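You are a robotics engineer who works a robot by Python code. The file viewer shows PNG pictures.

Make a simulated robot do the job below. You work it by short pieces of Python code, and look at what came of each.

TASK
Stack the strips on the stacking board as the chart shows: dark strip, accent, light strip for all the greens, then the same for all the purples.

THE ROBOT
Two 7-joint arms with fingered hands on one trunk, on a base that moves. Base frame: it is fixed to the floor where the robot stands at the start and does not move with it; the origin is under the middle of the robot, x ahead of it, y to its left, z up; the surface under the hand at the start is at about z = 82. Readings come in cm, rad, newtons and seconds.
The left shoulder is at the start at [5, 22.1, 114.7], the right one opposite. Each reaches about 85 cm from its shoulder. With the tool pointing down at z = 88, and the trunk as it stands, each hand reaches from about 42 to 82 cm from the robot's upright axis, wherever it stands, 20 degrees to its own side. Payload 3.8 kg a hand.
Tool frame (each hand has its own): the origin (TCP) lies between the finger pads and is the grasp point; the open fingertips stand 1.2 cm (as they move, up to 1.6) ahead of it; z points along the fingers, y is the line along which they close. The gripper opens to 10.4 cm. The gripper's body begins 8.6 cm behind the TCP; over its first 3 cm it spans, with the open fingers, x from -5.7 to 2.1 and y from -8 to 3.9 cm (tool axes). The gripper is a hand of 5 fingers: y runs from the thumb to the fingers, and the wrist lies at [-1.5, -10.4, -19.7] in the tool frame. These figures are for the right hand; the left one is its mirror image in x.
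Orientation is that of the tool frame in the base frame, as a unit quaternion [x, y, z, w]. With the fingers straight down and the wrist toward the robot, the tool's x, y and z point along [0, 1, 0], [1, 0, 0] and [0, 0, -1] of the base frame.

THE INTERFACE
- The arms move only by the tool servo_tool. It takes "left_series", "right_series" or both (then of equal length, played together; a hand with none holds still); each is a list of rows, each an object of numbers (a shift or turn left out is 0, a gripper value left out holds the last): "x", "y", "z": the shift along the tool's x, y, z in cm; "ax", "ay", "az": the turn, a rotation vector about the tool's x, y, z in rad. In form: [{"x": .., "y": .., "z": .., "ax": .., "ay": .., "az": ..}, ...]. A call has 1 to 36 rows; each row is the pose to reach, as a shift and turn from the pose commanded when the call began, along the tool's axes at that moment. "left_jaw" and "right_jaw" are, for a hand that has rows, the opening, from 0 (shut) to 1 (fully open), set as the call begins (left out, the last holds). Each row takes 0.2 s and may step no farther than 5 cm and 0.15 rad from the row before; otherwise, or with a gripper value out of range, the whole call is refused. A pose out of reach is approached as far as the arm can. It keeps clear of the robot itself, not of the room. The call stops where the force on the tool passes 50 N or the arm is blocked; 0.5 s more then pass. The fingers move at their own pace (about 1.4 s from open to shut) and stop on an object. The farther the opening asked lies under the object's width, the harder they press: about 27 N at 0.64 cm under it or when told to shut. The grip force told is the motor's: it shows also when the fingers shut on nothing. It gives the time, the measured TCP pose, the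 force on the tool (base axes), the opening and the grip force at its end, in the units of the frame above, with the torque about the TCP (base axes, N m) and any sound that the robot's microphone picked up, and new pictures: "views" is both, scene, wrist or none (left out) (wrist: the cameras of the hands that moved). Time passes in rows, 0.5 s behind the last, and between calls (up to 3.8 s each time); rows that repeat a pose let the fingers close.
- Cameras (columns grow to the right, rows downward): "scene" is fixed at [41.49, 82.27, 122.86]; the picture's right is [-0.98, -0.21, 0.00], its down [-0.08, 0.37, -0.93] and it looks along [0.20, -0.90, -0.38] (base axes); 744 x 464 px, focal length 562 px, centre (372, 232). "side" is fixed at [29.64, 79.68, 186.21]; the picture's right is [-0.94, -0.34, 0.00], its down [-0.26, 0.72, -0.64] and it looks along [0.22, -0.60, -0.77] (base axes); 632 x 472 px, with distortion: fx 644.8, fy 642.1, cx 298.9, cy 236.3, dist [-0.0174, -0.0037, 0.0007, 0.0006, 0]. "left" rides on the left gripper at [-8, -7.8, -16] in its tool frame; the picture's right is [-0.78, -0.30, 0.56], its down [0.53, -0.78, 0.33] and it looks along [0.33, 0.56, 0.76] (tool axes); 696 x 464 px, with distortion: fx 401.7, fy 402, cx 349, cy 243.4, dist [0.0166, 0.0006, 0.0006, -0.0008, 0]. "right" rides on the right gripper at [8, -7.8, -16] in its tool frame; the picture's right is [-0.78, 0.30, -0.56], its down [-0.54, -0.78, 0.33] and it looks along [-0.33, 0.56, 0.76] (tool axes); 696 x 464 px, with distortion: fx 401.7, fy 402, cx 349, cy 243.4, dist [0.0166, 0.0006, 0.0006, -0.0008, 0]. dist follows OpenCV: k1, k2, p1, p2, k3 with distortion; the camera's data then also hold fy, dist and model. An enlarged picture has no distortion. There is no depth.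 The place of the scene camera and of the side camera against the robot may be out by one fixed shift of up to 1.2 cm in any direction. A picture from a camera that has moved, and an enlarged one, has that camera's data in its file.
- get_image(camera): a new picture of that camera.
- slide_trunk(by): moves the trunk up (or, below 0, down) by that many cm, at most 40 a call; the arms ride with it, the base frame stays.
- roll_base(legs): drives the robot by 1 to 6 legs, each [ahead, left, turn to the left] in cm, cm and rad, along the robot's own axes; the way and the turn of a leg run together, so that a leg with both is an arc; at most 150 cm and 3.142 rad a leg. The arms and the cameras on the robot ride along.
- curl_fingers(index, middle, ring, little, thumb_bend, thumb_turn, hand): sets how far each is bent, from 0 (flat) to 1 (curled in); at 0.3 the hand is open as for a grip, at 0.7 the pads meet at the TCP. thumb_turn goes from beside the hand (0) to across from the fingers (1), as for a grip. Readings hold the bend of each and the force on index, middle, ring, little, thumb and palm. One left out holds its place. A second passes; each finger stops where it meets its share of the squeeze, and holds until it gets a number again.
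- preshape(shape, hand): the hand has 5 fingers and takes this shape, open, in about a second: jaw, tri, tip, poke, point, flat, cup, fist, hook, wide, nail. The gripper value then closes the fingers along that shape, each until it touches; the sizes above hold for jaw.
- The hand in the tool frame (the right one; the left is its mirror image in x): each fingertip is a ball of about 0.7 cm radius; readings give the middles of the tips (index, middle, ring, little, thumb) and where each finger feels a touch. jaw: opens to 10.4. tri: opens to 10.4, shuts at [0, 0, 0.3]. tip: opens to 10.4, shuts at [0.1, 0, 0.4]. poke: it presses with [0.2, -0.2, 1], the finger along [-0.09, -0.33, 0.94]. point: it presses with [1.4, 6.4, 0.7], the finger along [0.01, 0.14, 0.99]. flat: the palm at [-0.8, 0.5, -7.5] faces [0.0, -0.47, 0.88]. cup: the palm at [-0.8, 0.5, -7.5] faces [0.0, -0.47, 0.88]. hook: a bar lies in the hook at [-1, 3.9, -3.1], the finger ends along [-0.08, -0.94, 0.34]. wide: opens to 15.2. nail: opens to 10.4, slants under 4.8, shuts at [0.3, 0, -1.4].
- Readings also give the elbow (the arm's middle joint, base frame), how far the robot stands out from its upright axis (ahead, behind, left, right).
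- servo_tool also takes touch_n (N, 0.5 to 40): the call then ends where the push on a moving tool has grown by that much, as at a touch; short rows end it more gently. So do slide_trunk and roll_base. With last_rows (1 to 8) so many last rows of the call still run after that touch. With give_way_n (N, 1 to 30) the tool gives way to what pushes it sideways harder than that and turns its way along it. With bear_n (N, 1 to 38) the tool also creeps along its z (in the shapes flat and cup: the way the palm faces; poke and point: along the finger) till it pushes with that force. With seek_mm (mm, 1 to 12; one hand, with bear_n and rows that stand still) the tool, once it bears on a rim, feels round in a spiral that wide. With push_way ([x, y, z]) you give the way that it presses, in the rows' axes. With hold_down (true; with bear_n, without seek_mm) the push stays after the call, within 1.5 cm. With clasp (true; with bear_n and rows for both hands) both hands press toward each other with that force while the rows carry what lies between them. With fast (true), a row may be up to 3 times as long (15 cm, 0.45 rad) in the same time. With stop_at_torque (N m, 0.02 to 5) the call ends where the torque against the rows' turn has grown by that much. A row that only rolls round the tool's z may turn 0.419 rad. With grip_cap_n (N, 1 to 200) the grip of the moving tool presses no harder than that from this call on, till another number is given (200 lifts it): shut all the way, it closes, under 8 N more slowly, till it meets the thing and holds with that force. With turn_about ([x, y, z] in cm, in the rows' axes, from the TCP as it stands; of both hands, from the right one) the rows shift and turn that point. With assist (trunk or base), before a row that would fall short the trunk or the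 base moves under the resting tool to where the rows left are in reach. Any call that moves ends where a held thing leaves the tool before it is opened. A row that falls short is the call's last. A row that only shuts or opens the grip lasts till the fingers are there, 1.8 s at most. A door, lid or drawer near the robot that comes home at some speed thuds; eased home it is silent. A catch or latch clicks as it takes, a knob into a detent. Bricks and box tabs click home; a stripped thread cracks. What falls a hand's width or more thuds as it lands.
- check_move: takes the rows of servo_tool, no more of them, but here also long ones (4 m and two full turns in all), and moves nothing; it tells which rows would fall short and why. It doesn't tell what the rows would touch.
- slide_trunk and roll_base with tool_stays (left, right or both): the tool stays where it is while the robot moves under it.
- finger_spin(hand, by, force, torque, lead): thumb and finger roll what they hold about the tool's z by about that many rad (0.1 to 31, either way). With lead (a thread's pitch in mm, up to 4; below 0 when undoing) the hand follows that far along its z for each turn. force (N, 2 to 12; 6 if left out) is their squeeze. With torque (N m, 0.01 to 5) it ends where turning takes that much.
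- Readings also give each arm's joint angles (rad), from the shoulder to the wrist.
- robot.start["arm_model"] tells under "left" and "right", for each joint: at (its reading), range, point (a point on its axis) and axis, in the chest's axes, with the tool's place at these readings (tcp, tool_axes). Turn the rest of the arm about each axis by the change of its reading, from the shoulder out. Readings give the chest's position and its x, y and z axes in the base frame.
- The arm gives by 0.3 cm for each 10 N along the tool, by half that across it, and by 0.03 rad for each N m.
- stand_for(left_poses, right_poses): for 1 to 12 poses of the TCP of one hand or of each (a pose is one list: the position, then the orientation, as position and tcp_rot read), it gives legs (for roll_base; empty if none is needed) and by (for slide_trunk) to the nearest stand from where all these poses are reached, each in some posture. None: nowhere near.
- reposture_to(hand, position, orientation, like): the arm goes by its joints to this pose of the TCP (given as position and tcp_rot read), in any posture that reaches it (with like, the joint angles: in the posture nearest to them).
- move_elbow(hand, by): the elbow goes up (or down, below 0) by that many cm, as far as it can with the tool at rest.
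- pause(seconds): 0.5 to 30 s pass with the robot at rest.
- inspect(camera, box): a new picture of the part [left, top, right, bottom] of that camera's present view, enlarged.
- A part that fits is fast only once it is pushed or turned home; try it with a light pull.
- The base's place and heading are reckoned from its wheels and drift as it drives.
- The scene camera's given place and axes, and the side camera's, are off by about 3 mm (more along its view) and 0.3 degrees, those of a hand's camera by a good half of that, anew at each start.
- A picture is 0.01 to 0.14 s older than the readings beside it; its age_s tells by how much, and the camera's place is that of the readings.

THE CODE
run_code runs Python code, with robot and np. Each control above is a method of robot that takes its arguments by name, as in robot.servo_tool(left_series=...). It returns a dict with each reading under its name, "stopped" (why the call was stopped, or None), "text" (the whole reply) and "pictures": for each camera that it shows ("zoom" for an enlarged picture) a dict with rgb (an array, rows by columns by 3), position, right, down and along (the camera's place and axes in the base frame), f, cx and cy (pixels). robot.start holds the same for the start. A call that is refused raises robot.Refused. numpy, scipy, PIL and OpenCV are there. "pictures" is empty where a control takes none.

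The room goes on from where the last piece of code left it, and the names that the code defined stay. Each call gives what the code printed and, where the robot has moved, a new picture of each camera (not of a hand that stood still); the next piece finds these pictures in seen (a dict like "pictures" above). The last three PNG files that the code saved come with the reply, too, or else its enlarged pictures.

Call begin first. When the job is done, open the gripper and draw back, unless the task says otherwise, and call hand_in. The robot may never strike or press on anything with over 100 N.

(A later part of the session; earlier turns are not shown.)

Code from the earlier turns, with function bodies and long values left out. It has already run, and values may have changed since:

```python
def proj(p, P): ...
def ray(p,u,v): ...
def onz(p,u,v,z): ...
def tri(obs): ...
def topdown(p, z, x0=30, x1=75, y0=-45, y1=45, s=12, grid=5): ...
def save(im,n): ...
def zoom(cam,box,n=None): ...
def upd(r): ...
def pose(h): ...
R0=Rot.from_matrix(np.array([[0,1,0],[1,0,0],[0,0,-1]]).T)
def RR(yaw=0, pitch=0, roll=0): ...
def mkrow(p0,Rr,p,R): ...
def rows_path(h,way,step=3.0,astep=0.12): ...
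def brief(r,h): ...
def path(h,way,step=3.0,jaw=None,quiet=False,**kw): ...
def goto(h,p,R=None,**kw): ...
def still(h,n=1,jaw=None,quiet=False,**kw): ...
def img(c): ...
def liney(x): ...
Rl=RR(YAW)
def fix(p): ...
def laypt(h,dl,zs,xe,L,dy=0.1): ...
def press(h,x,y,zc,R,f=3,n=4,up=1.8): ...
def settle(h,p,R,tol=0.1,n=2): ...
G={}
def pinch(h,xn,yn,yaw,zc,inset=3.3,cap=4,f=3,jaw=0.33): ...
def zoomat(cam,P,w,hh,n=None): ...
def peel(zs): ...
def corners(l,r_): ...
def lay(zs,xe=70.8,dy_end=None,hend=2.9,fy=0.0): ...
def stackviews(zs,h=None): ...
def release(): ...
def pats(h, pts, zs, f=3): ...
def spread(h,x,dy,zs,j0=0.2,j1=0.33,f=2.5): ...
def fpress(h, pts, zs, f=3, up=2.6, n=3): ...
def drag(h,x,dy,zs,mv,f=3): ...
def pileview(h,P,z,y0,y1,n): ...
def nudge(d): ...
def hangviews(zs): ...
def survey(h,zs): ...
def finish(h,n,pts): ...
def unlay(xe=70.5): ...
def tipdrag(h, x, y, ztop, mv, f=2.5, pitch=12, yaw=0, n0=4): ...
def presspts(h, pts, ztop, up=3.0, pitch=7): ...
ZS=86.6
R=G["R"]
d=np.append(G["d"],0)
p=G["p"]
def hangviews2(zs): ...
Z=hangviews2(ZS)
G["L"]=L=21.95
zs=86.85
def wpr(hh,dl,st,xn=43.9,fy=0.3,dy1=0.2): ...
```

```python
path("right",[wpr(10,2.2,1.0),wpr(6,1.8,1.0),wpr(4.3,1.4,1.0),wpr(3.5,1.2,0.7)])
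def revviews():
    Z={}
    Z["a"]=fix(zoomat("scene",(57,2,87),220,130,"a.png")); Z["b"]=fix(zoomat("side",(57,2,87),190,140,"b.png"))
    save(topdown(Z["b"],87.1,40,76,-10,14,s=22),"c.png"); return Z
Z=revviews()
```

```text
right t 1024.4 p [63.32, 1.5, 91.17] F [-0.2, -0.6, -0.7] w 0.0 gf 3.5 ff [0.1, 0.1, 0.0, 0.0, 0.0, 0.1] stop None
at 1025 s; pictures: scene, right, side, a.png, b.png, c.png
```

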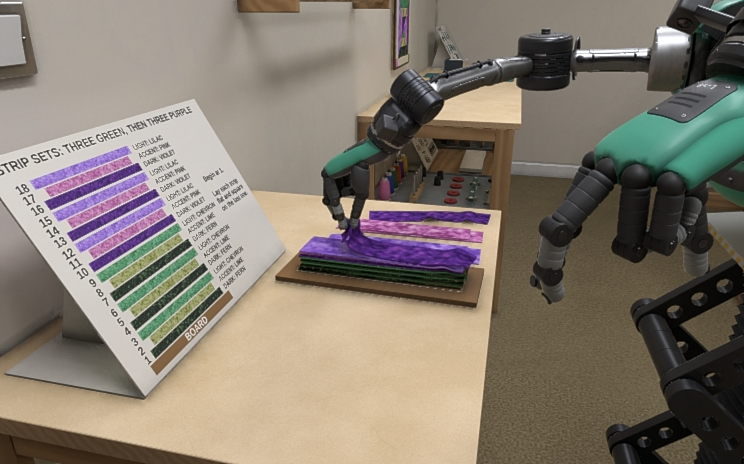

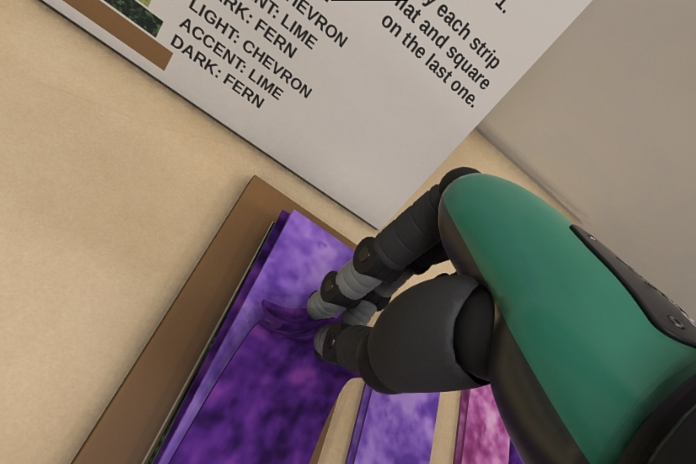

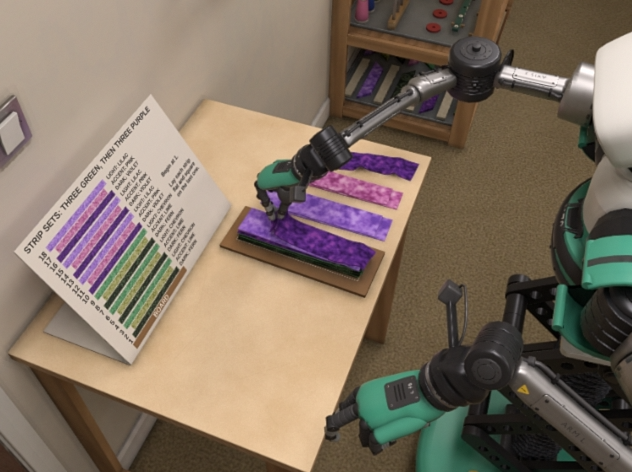

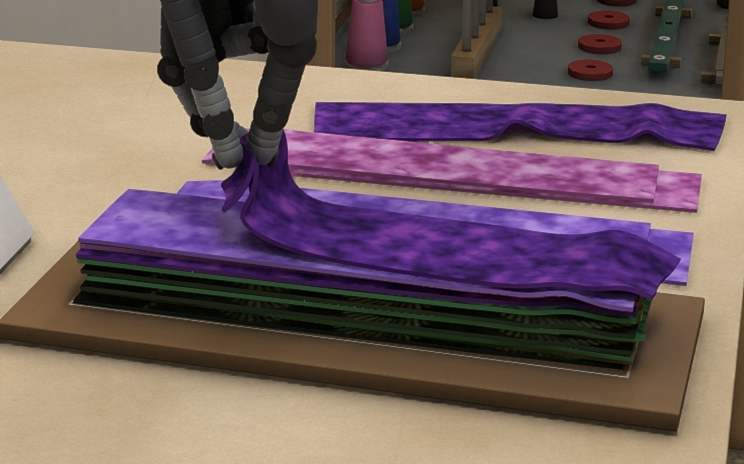

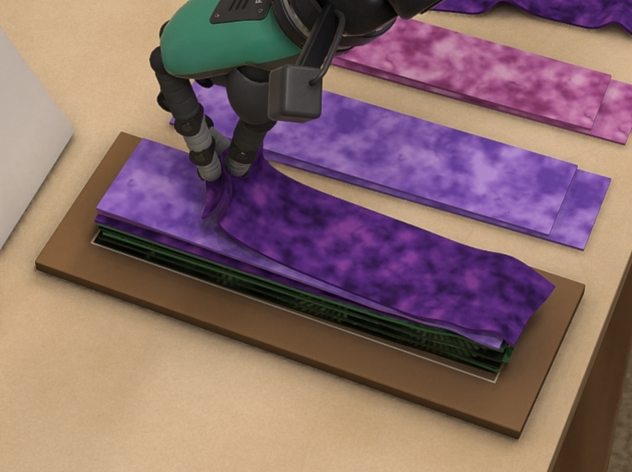

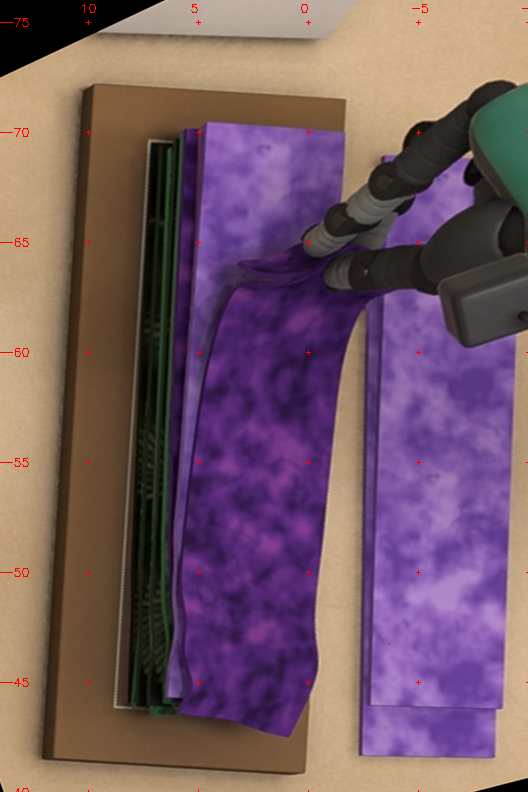

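```python
nudge((2.3,0.45,-0.1)); Z=revviews()
```

```text
right t 1029.3 p [65.54, 2.19, 91.15] F [0.7, -0.4, 0.1] w 0.0 gf 3.1 ff [0.0, 0.0, 0.0, 0.1, 0.0, 0.0] stop None
at 1030 s; pictures: scene, right, side, a.png, b.png, c.png
```

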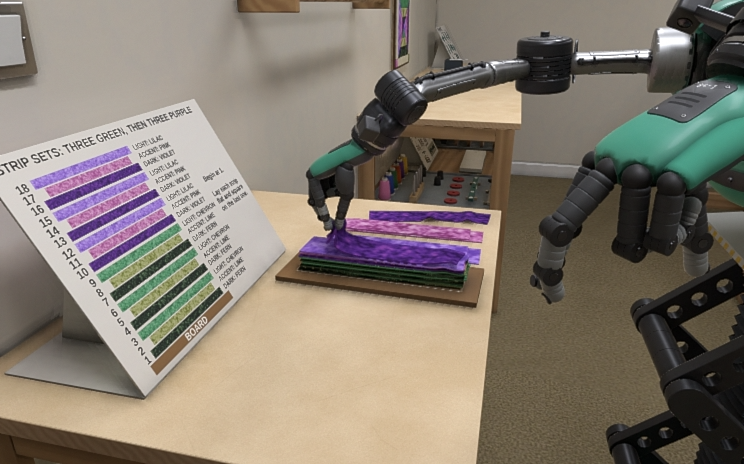

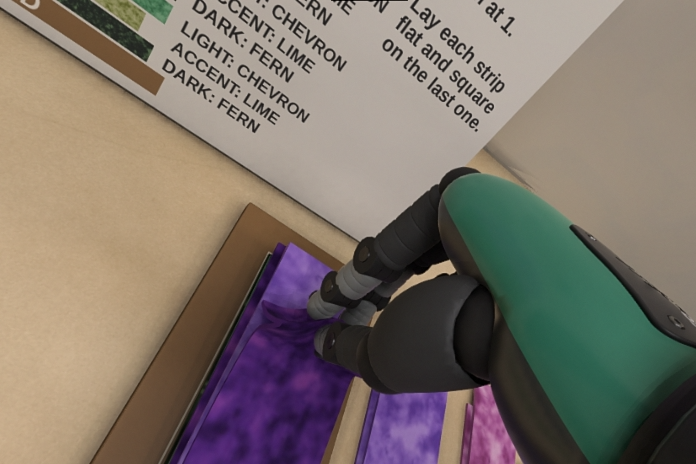

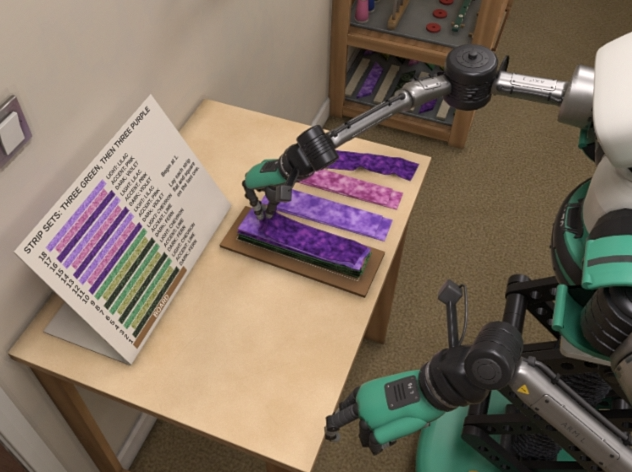

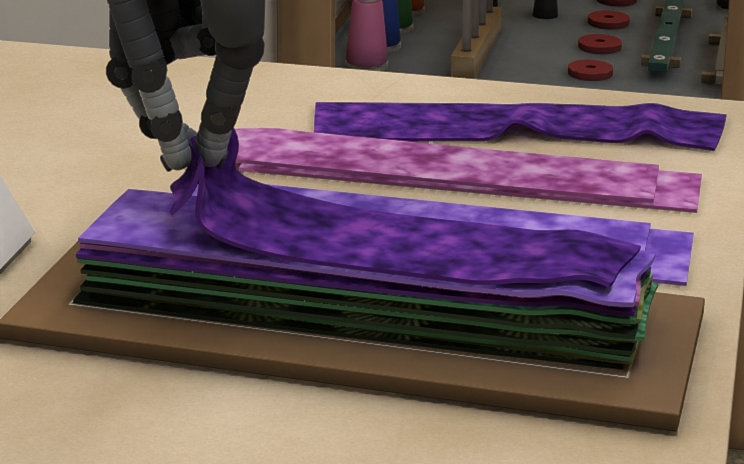

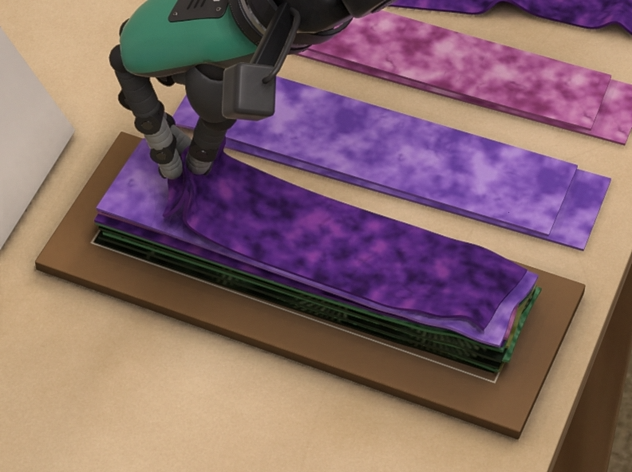

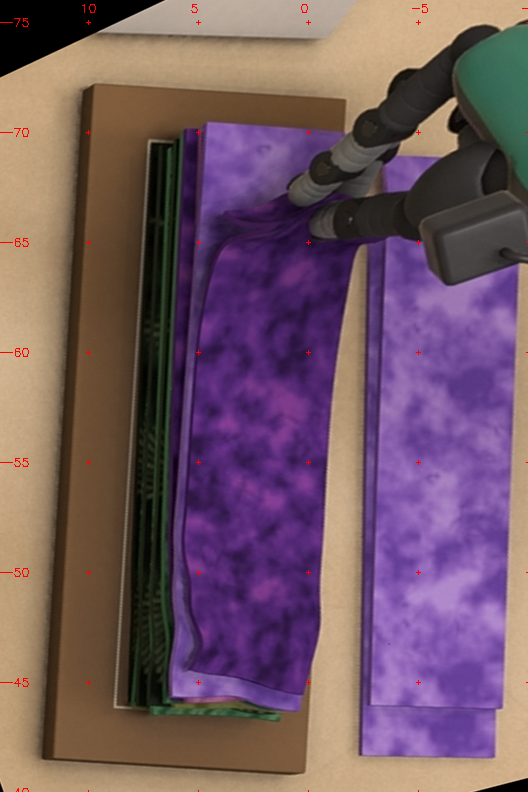

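```python
nudge((0.3,-0.1,-0.6)); release(); Z=revviews()
```

```text
right t 1033.0 p [66.1, 2.09, 90.5] F [0.1, 0.6, 0.9] w 0.0 gf 3.0 ff [0.0, 0.0, 0.1, 0.1, 0.0, 0.0] stop None
right t 1034.9 p [66.12, 2.1, 90.46] F [0.3, 0.9, 0.0] w 3.29 gf 0.1 ff [0.1, 0.1, 0.0, 0.0, 0.0, 0.0] stop None
at 1036 s; pictures: scene, right, side, a.png, b.png, c.png
```

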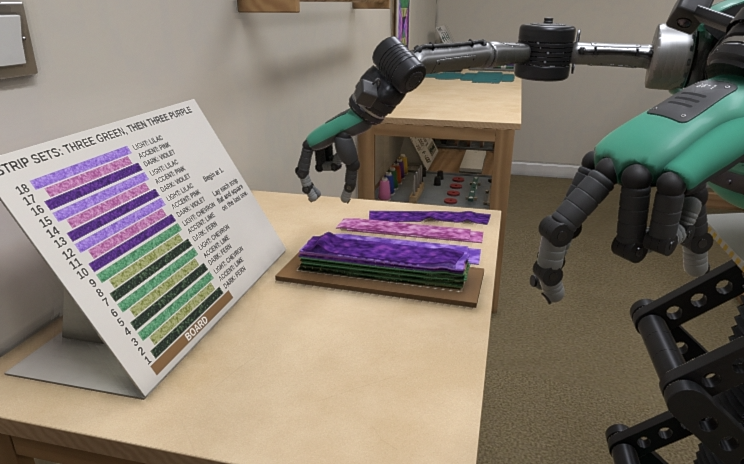

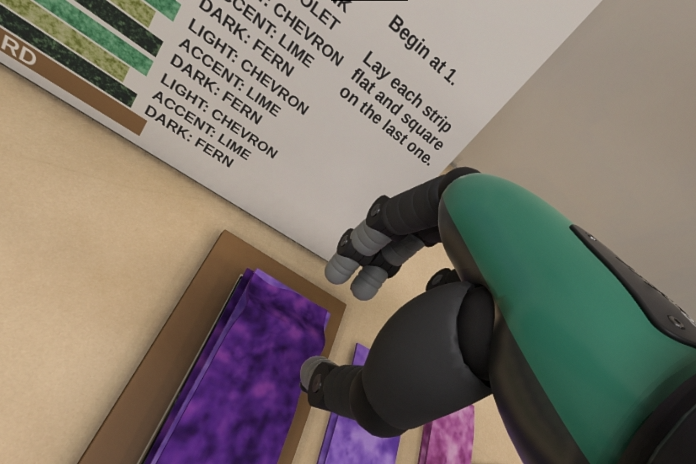

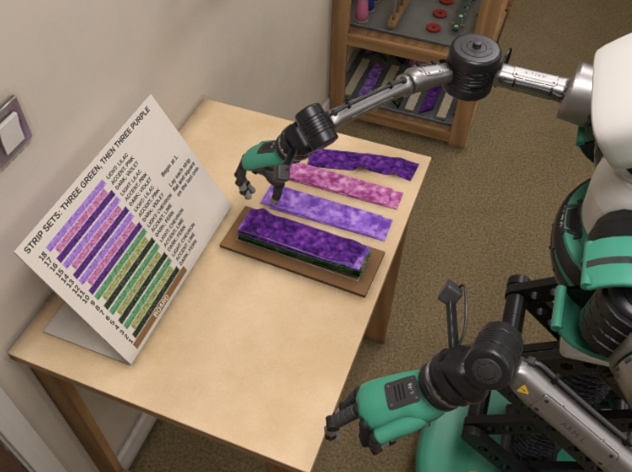

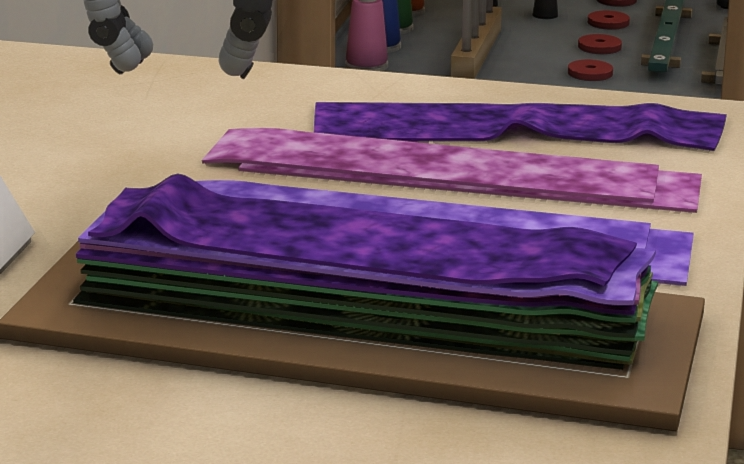

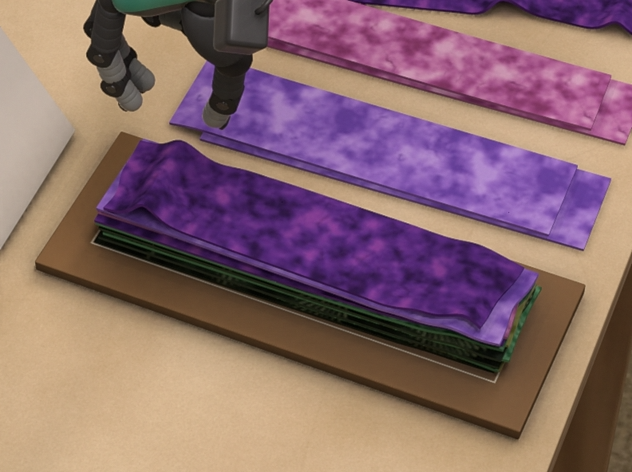

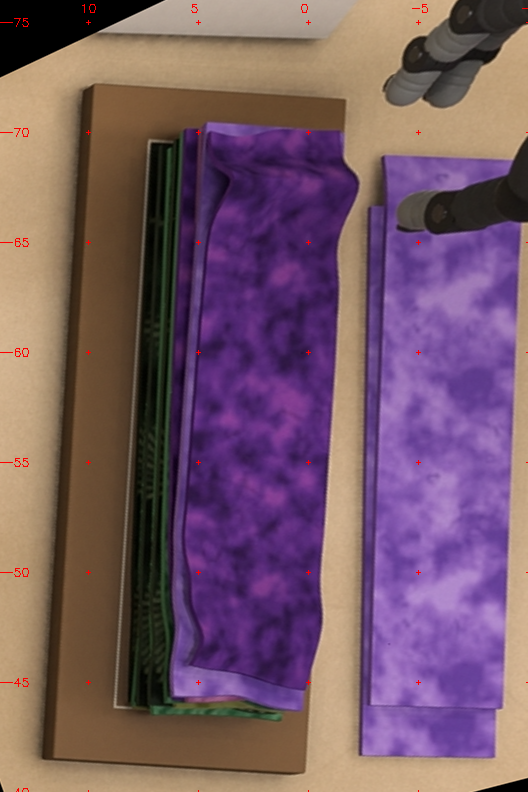

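```python
n=13; zc_=83.05+0.232*n
presspts("right",[(x,liney(x)+dy) for x,dy in [(67.8,0.2),(68.0,1.5),(68.0,-1.0),(69.6,0.2)]],zc_,up=3.8,pitch=11)
p,_=pose("right"); goto("right",p+[-3,0,3],None,quiet=True)
finish("right",13,((47.4,0.2),(47.4,1.6),(47.0,-1.1),(46.0,1.5),(45.6,-0.5)))
```

```text
right t 1043.3 p [62.14, 1.96, 88.32] F [-0.5, 0.2, 2.1] w 10.14 gf 0.0 ff [0.1, 0.0, 0.0, 0.1, 0.0, 0.0] stop None
right t 1047.9 p [62.34, 3.13, 88.56] F [0.0, 0.1, 2.8] w 10.37 gf 0.1 ff [0.0, 0.1, 0.0, 0.1, 0.0, 0.1] stop None
right t 1052.5 p [62.37, 0.62, 88.34] F [0.6, -1.0, 1.5] w 10.24 gf 0.0 ff [0.0, 0.0, 0.0, 0.0, 0.0, 0.1] stop None
right t 1057.8 p [63.88, 1.66, 88.2] F [0.5, 0.0, 0.9] w 10.07 gf 0.1 ff [0.0, 0.0, 0.0, 0.0, 0.0, 0.0] stop None
right t 1065.9 p [41.64, 2.84, 87.48] F [0.2, -0.2, 2.3] w 10.09 gf 0.1 ff [0.0, 0.0, 0.0, 0.0, 0.0, 0.0] stop None
right t 1070.5 p [41.66, 4.39, 87.35] F [0.0, -0.5, 1.1] w 10.3 gf 0.1 ff [0.0, 0.0, 0.0, 0.0, 0.0, 0.0] stop None
right t 1075.3 p [41.31, 1.76, 87.35] F [0.2, -0.9, 0.6] w 10.12 gf 0.0 ff [0.0, 0.1, 0.0, 0.0, 0.1, 0.0] stop None
right t 1079.7 p [40.28, 4.51, 87.3] F [0.4, 0.8, 2.1] w 10.3 gf 0.0 ff [0.1, 0.1, 0.0, 0.0, 0.1, 0.0] stop None
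right t 1084.0 p [39.91, 2.43, 87.33] F [0.8, -0.5, 1.0] w 10.28 gf 0.1 ff [0.0, 0.1, 0.0, 0.0, 0.0, 0.0] stop None
at 1089 s; pictures: scene, right, side, b.png, a.png, c.png
```

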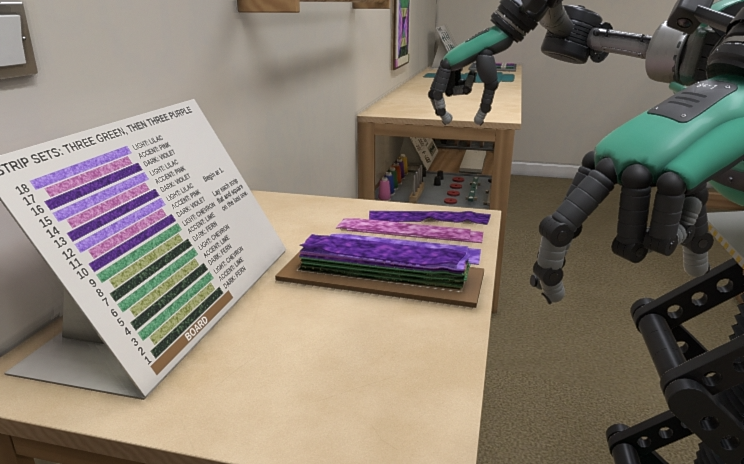

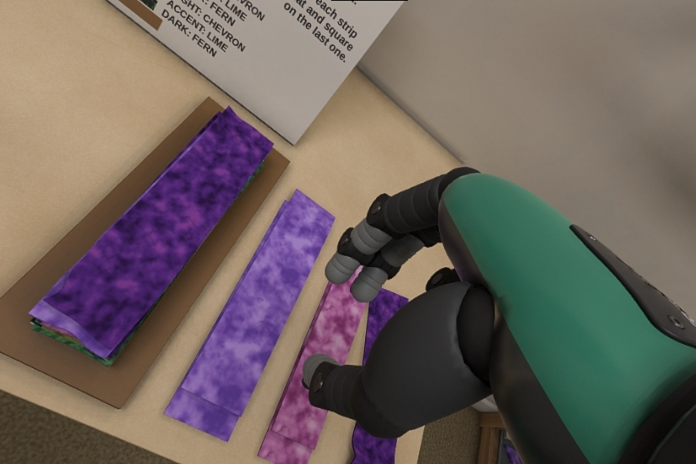

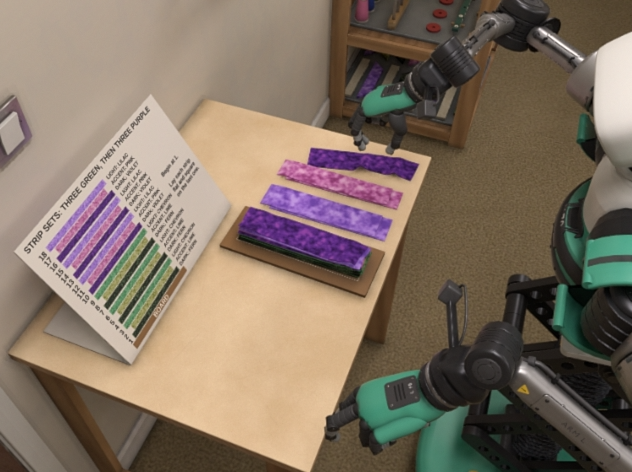

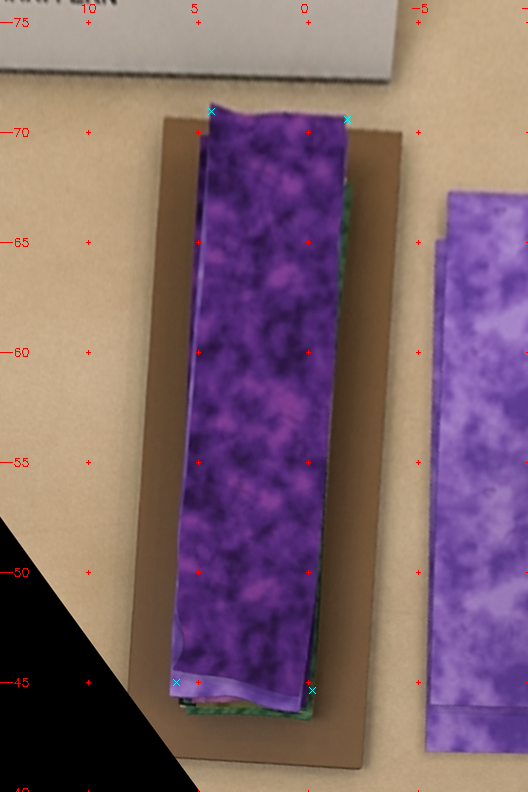

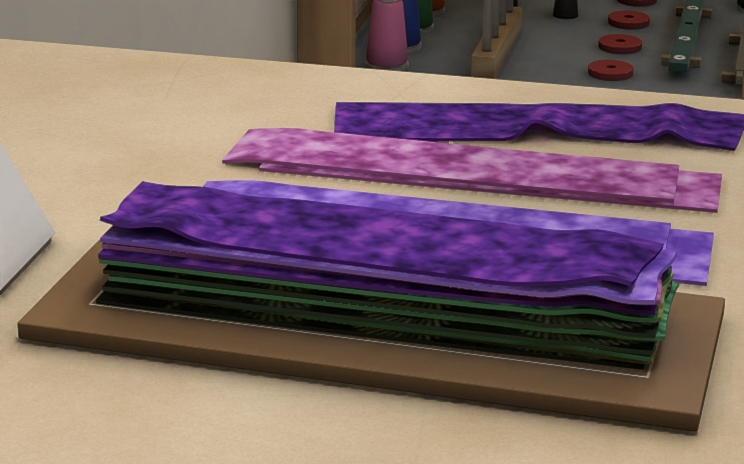

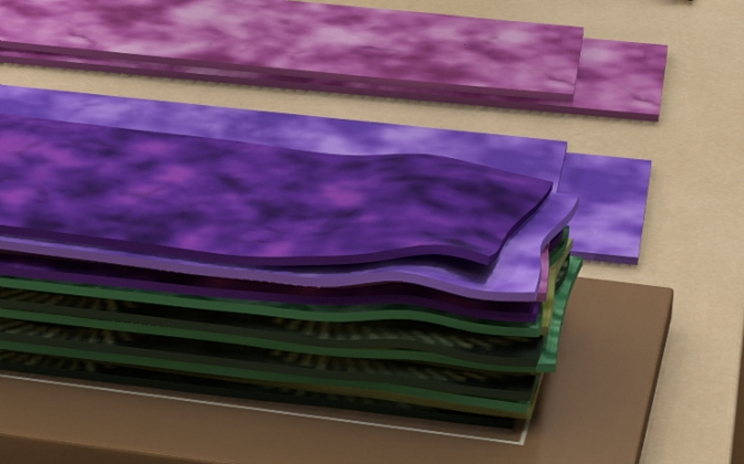

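```python
goto("right",(58,-18,97),R0,quiet=True)
tipdrag("right",69.75,-19.4,82.3,(5.0,-0.1),f=2,yaw=-2,n0=6)
zc=pileview("right",(48,-22,103),82.4,-36,-2,"c.png")
save(topdown(zc,82.4,38,80,-36,-2,s=20),"c.png")
```

```text
right t 1098.6 p [64.25, -19.13, 84.55] F [0.4, 0.6, 1.6] w 9.69 gf 0.1 ff [0.0, 0.0, 0.0, 0.0, 0.0, 0.1] stop None
right t 1102.9 p [69.16, -19.18, 84.59] F [-0.9, -0.2, 3.8] w 9.75 gf 0.0 ff [0.0, 0.0, 0.0, 0.1, 0.0, 0.1] stop None
tips [[ 74.77 -18.48  83.14]
 [ 74.79 -20.25  82.98]
 [ 63.33 -19.01  85.57]]
at 1107 s; pictures: scene, right, side, c.png
```

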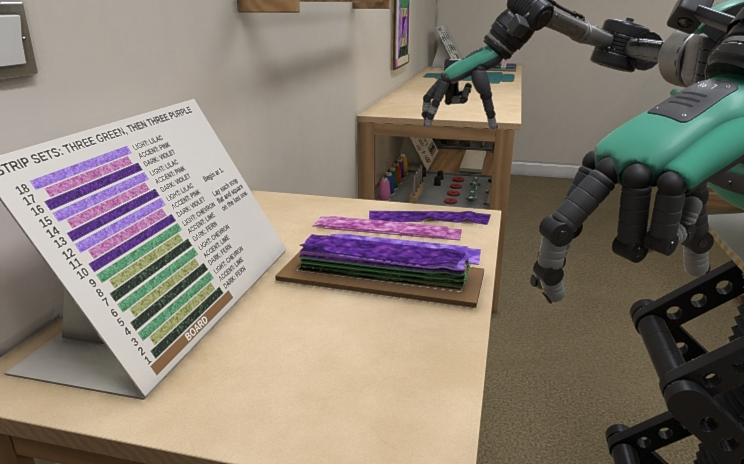

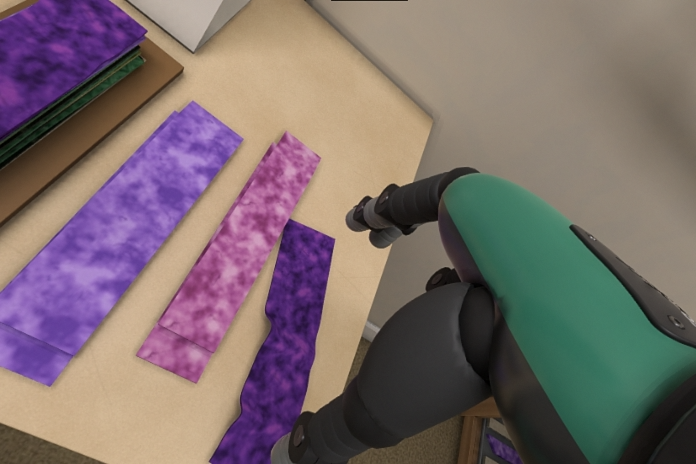

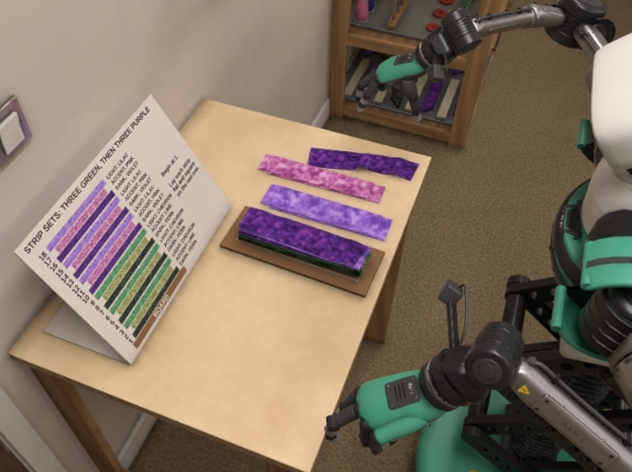

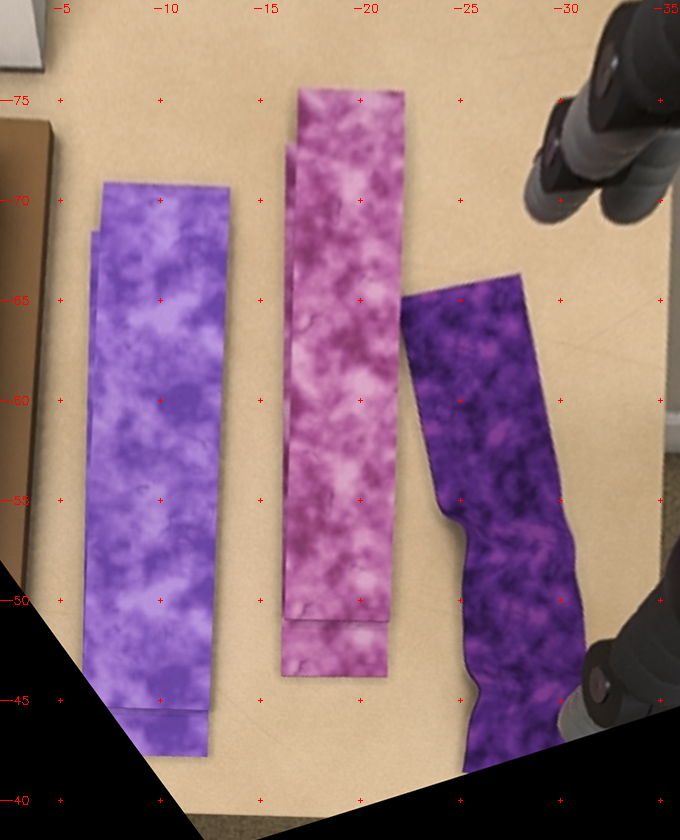

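```python
def tippose(x,y,ztop,yaw,pitch):
    R=RR(yaw,pitch); return np.array([x,y,ztop+0.75])-R.apply([0,5.85,0.37]),R
def tipdown(h,c,R,f=3,hold=True):
    path(h,[(c+[0,0,2.0],R,1.5),(c+[0,0,0.25],R,0.4)],quiet=True)
    r=still(h,7,bear_n=f,**({"hold_down":True} if hold else {}))
    p,Rm=pose(h); print("tips",p+Rm.apply(np.array(r[h+"_fingertips"])[[0,1,4]]))
cR,Rd=tippose(74.6,-19.5,82.3,-2,12)
goto("right",cR+[0,0,7],Rd,quiet=True)
cL,Rh=tippose(47.3,-18.7,82.3,-45,8)
way=[((44,34,104),RR(5)),((46,12,103),RR(-20)),((45,-6,101),RR(-40)),(cL+[0,0,8],Rh)]
t=robot.check_move(left_series=rows_path("left",way,step=4))["text"]; print(t[:100])
assert t.startswith("every")
path("left",way,step=4,jaw=1.0)
tipdown("right",cR,Rd)
tipdown("left",cL,Rh,f=2,hold=False)
p,Rm=pose("left"); n=20
r=upd(robot.servo_tool(left_series=[mkrow(p,Rm,p+np.array([-5.0,0.15,0])*i/n,Rm) for i in range(1,n+1)],bear_n=2)); brief(r,"left"); brief(r,"right")
p,_=pose("left"); goto("left",p+[0,0,9],Rh,step=1.5)
p,_=pose("right"); goto("right",p+[0,0,6],Rd,step=1.5)
zoomat("scene",(58,-19,84),240,130,"a.png")
```

```text
every row is in reach
left fingertips at the last pose, as now bent (base frame): [[46.4, -19.5, 91.
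left t 1115.7 p [42.94, -15.1, 91.99] F [0.1, -0.9, 0.2] w 9.65 gf 0.1 ff [0.1, 0.1, 0.0, 0.0, 0.1, 0.2] stop None
right t 1119.5 p [68.72, -19.55, 84.5] F [0.0, -0.6, 3.3] w 9.73 gf 0.1 ff [0.0, 0.1, 0.0, 0.0, 0.1, 0.1] stop None
tips [[ 74.34 -18.9   83.05]
 [ 74.35 -20.68  82.92]
 [ 62.89 -19.34  85.46]]
left t 1123.4 p [43.29, -14.44, 84.06] F [-0.2, -0.4, 2.4] w 9.63 gf 0.1 ff [0.0, 0.0, 0.0, 0.0, 0.1, 0.0] stop None
tips [[ 46.74 -19.13  83.02]
 [ 47.9  -18.06  82.96]
 [ 39.18 -10.29  84.8 ]]
left t 1127.7 p [38.18, -14.14, 84.08] F [0.3, 0.5, 1.7] w 9.66 gf 0.0 ff [0.0, 0.1, 0.1, 0.0, 0.0, 0.0] stop None
right t 1127.7 p [68.73, -19.57, 84.53] F [0.6, -0.9, 3.3] w 9.73 gf 0.0 ff [0.1, 0.0, 0.0, 0.0, 0.0, 0.0] stop None
left t 1129.4 p [38.25, -14.41, 93.1] F [-0.2, 0.7, 0.8] w 9.67 gf 0.0 ff [0.0, 0.0, 0.0, 0.1, 0.1, 0.1] stop None
right t 1130.7 p [68.68, -19.42, 90.27] F [-0.2, 0.3, -1.1] w 9.72 gf 0.1 ff [0.0, 0.0, 0.0, 0.1, 0.1, 0.0] stop None
at 1131 s; pictures: scene, right, left, side, a.png
```

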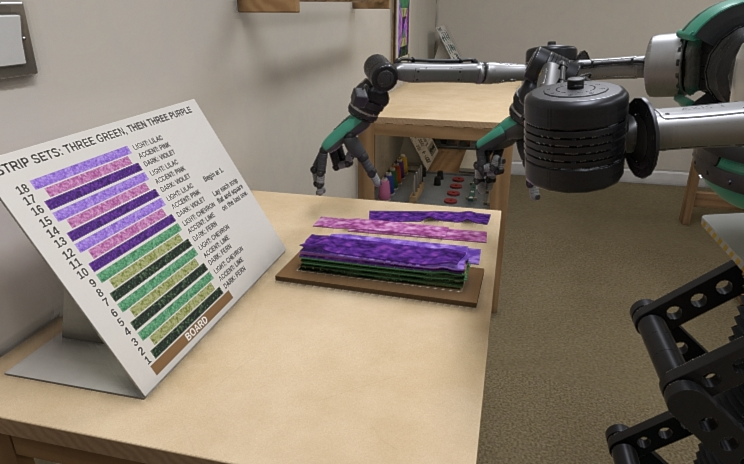

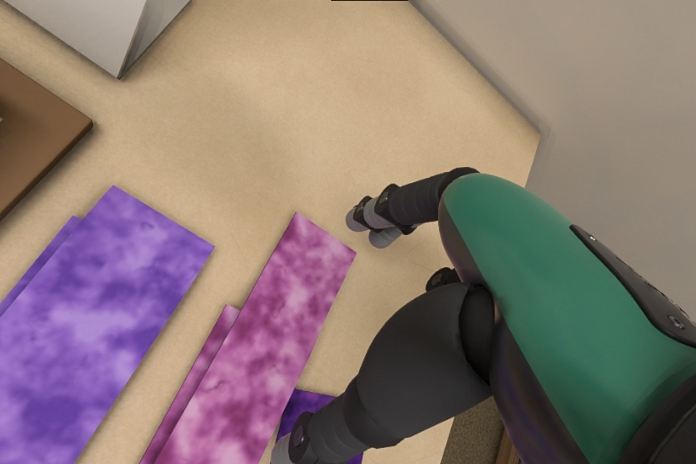

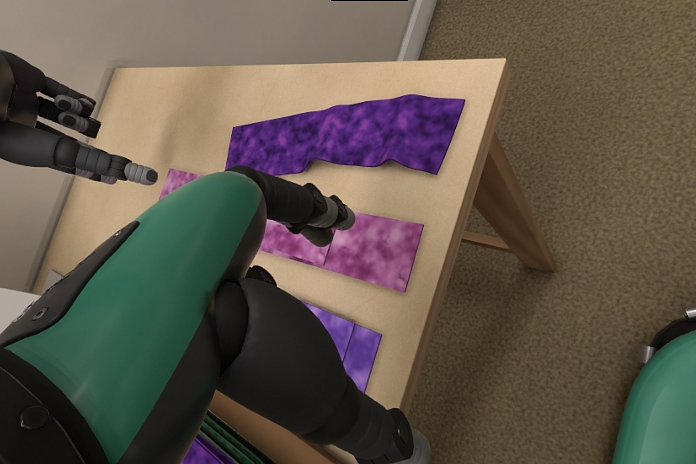

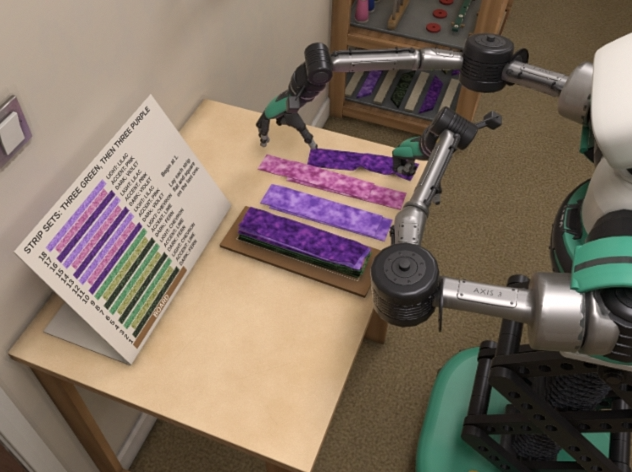

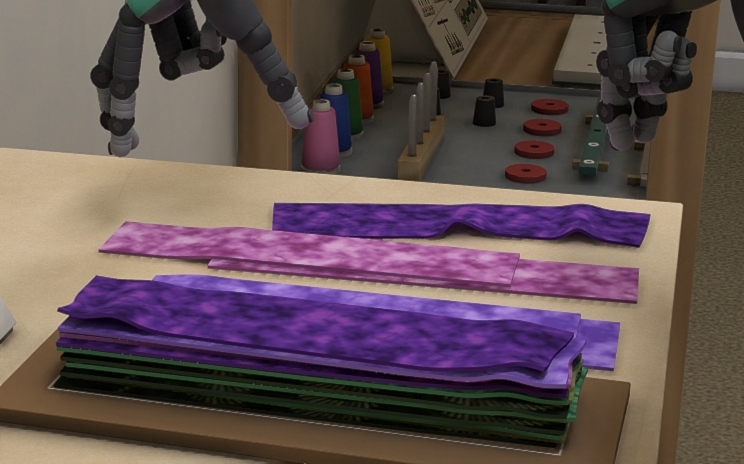

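```python
cR,Rd=tippose(70.05,-10.3,82.3,-2,12)
goto("right",cR+[0,0,9],Rd,quiet=True)
cL,Rh=tippose(43.0,-9.2,82.3,-25,6)
way=[(cL+[0,0,9],Rh),(cL+[0,0,0.3],Rh)]
t=robot.check_move(left_series=rows_path("left",way,step=3))["text"]; print(t[:100])
assert t.startswith("every")
goto("left",cL+[0,0,9],Rh)
tipdown("left",cL,Rh,f=3,hold=True)
tipdown("right",cR,Rd,f=2,hold=False)
p,Rm=pose("right"); n=20
r=upd(robot.servo_tool(right_series=[mkrow(p,Rm,p+np.array([5.0,-0.5,0])*i/n,Rm) for i in range(1,n+1)],bear_n=2)); brief(r,"left"); brief(r,"right")
p,_=pose("right"); goto("right",p+[0,0,7],Rd,step=1.5)
p,_=pose("left"); goto("left",p+[0,0,11],Rh,step=1.5)
path("left",[((44,-3,102),RR(-25)),((46,12,104),RR(-15)),((44,34,106),RR(5)),((32,44,106),RR(25))],step=4)
goto("right",(60,-16,99),R0,quiet=True)
zc=pileview("right",(48,-22,103),82.35,-36,-2,"c.png")
save(topdown(zc,82.35,38,80,-36,-2,s=20),"c.png")
```

```text
every row is in reach
left fingertips at the last pose, as now bent (base frame): [[42.5, -9.9, 83.5
left t 1135.1 p [37.7, -6.75, 92.91] F [0.1, -0.5, -0.4] w 9.67 gf 0.0 ff [0.0, 0.1, 0.0, 0.1, 0.0, 0.1] stop None
left t 1139.4 p [37.76, -6.82, 83.91] F [0.2, 0.2, 2.3] w 9.61 gf 0.0 ff [0.2, 0.1, 0.0, 0.0, 0.0, 0.0] stop None
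tips [[ 42.64 -10.06  83.12]
 [ 43.45  -8.51  83.01]
 [ 32.46  -4.32  84.39]]
right t 1143.5 p [64.44, -10.04, 84.51] F [0.1, -0.2, 1.2] w 9.7 gf 0.1 ff [0.0, 0.0, 0.0, 0.0, 0.0, 0.0] stop None
tips [[ 70.04  -9.36  83.04]
 [ 70.12 -11.02  82.88]
 [ 58.61  -9.86  85.5 ]]
left t 1148.0 p [37.64, -6.77, 83.89] F [1.9, -0.4, 2.1] w 9.69 gf 0.0 ff [0.0, 0.0, 0.0, 0.0, 0.1, 0.0] stop None
right t 1148.0 p [69.33, -10.59, 84.51] F [-0.8, 0.4, 4.4] w 10.24 gf 0.0 ff [0.1, 0.0, 0.0, 0.1, 0.0, 0.0] stop None
right t 1149.4 p [69.43, -10.65, 91.45] F [0.1, 0.3, 1.2] w 10.21 gf 0.1 ff [0.0, 0.0, 0.0, 0.0, 0.0, 0.1] stop None
left t 1151.4 p [37.72, -6.78, 94.75] F [0.3, -0.4, -0.2] w 9.66 gf 0.1 ff [0.1, 0.1, 0.0, 0.0, 0.1, 0.0] stop None
left t 1155.6 p [31.88, 43.89, 106.03] F [-1.1, 0.2, 0.6] w 9.66 gf 0.1 ff [0.0, 0.1, 0.1, 0.0, 0.1, 0.0] stop None
at 1159 s; pictures: scene, right, left, side, c.png
```

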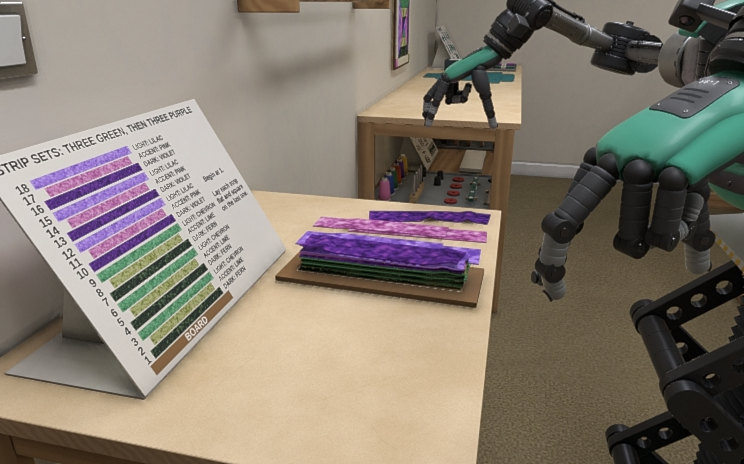

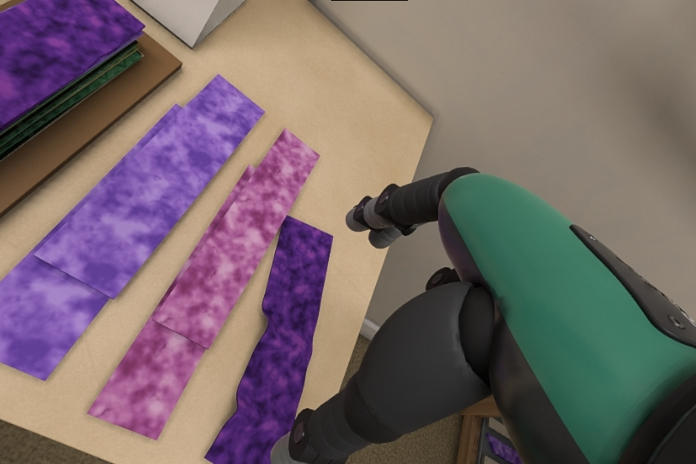

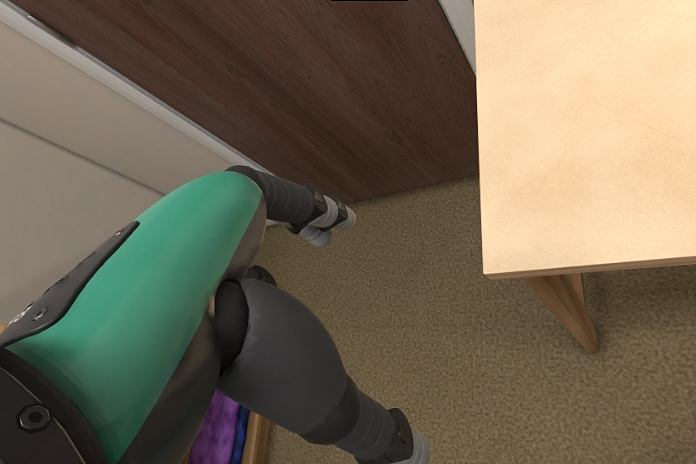

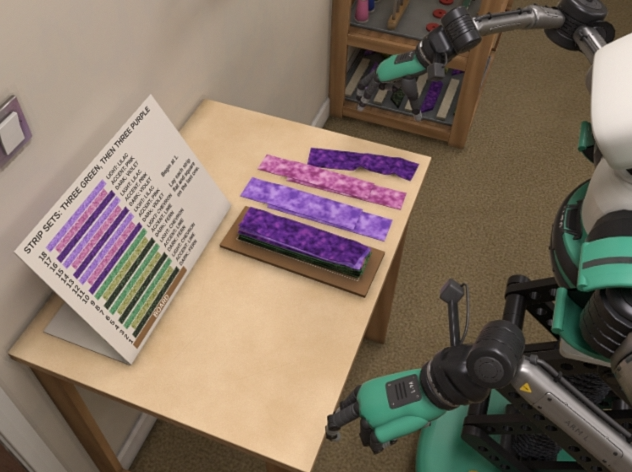

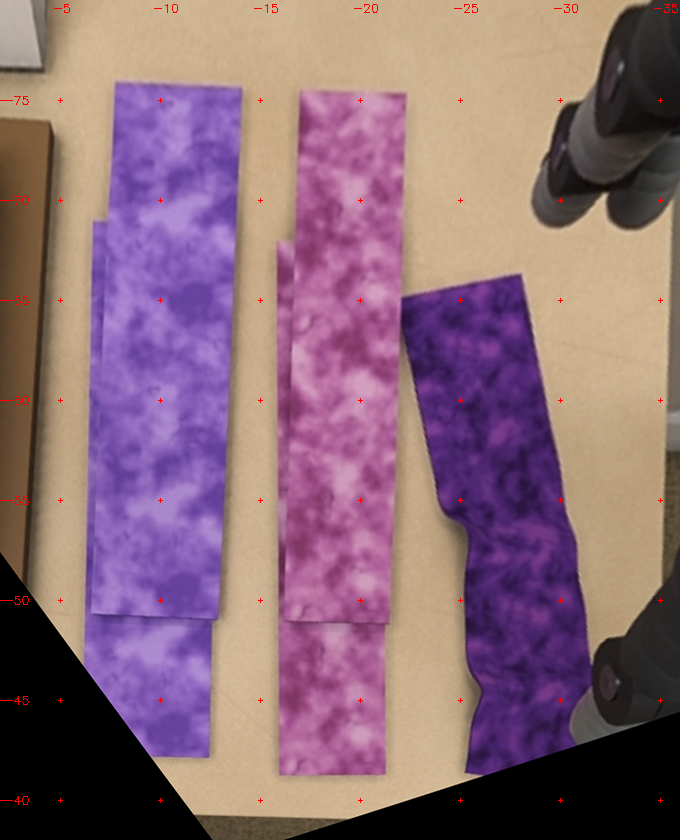

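```python
goto("right",(64,-20,96),RR(-1.7),jaw=0.33,quiet=True)
pinch("right",75.3,-19.65,-1.7,83.4,inset=-3.2,cap=3,f=2.5)
zoomat("scene",(64,-20,86),190,118,"a.png")
```

```text
right t 1167.7 p [72.03, -19.46, 83.35] F [-0.8, -0.1, 1.7] w 3.49 gf 0.1 ff [0.0, 0.0, 0.0, 0.0, 0.0, 0.1] stop None
right t 1170.2 p [72.07, -19.49, 83.46] F [-0.2, 0.1, 3.7] w 0.0 gf 2.8 ff [0.1, 0.1, 0.0, 0.0, 0.0, 0.0] stop None
inset -3.23 dy 0.06 [[0.99, 0.41, 0.5], [-0.83, 0.46, 0.47], [-2.54, -0.66, -6.05], [-3.61, -0.7, -6.55], [0.02, -1.22, 0.53]]
right t 1172.0 p [72.58, -19.49, 87.3] F [0.7, -0.4, 0.4] w 0.0 gf 2.9 ff [0.1, 0.0, 0.0, 0.0, 0.0, 0.0] stop None
at 1172 s; pictures: scene, right, side, a.png
```

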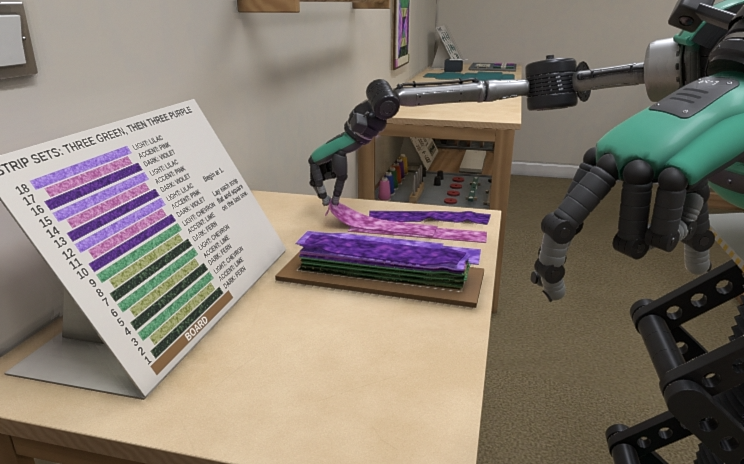

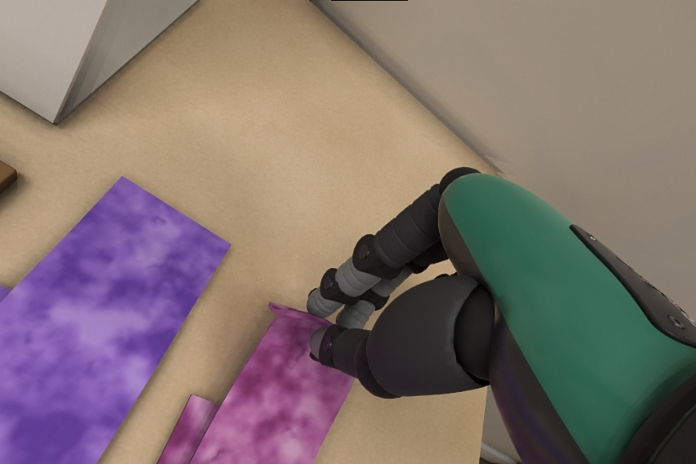

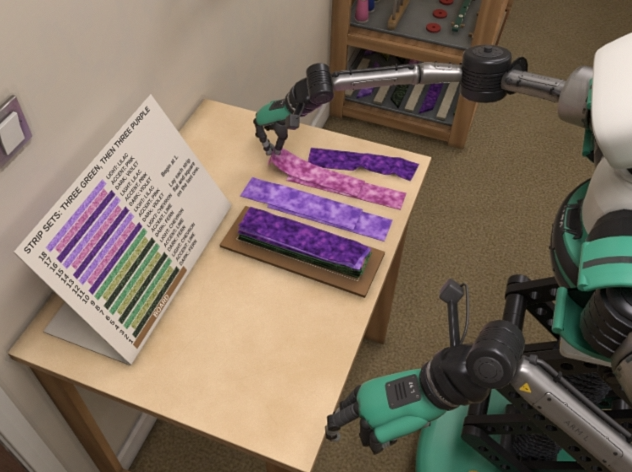

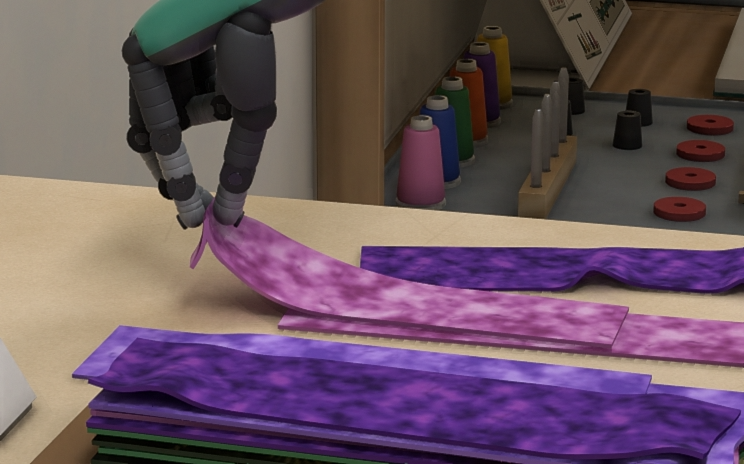

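```python
def peel2(zs):
    R=G["R"]; d=np.append(G["d"],0); p=G["p"]
    q=p-d*18; q[2]=zs+26.5
    path("right",[(p-d*3.3+[0,0,8],R),(p-d*10+[0,0,16],R),(p-d*16+[0,0,23],R),(q,R)],step=1.3,quiet=True)
    path("right",[((45.8,liney(45.8)+G["dy"]+0.3,zs+26.3),Rl)],step=1.3); upd(robot.pause(seconds=5))
ZS=87.1
peel2(ZS); Z=hangviews2(ZS)
```

```text
right t 1184.6 p [46.05, 2.99, 113.65] F [-0.1, -0.4, 0.4] w 0.0 gf 2.9 ff [0.0, 0.0, 0.0, 0.0, 0.1, 0.0] stop None
at 1190 s; pictures: scene, right, side, a.png, b.png, c.png
```

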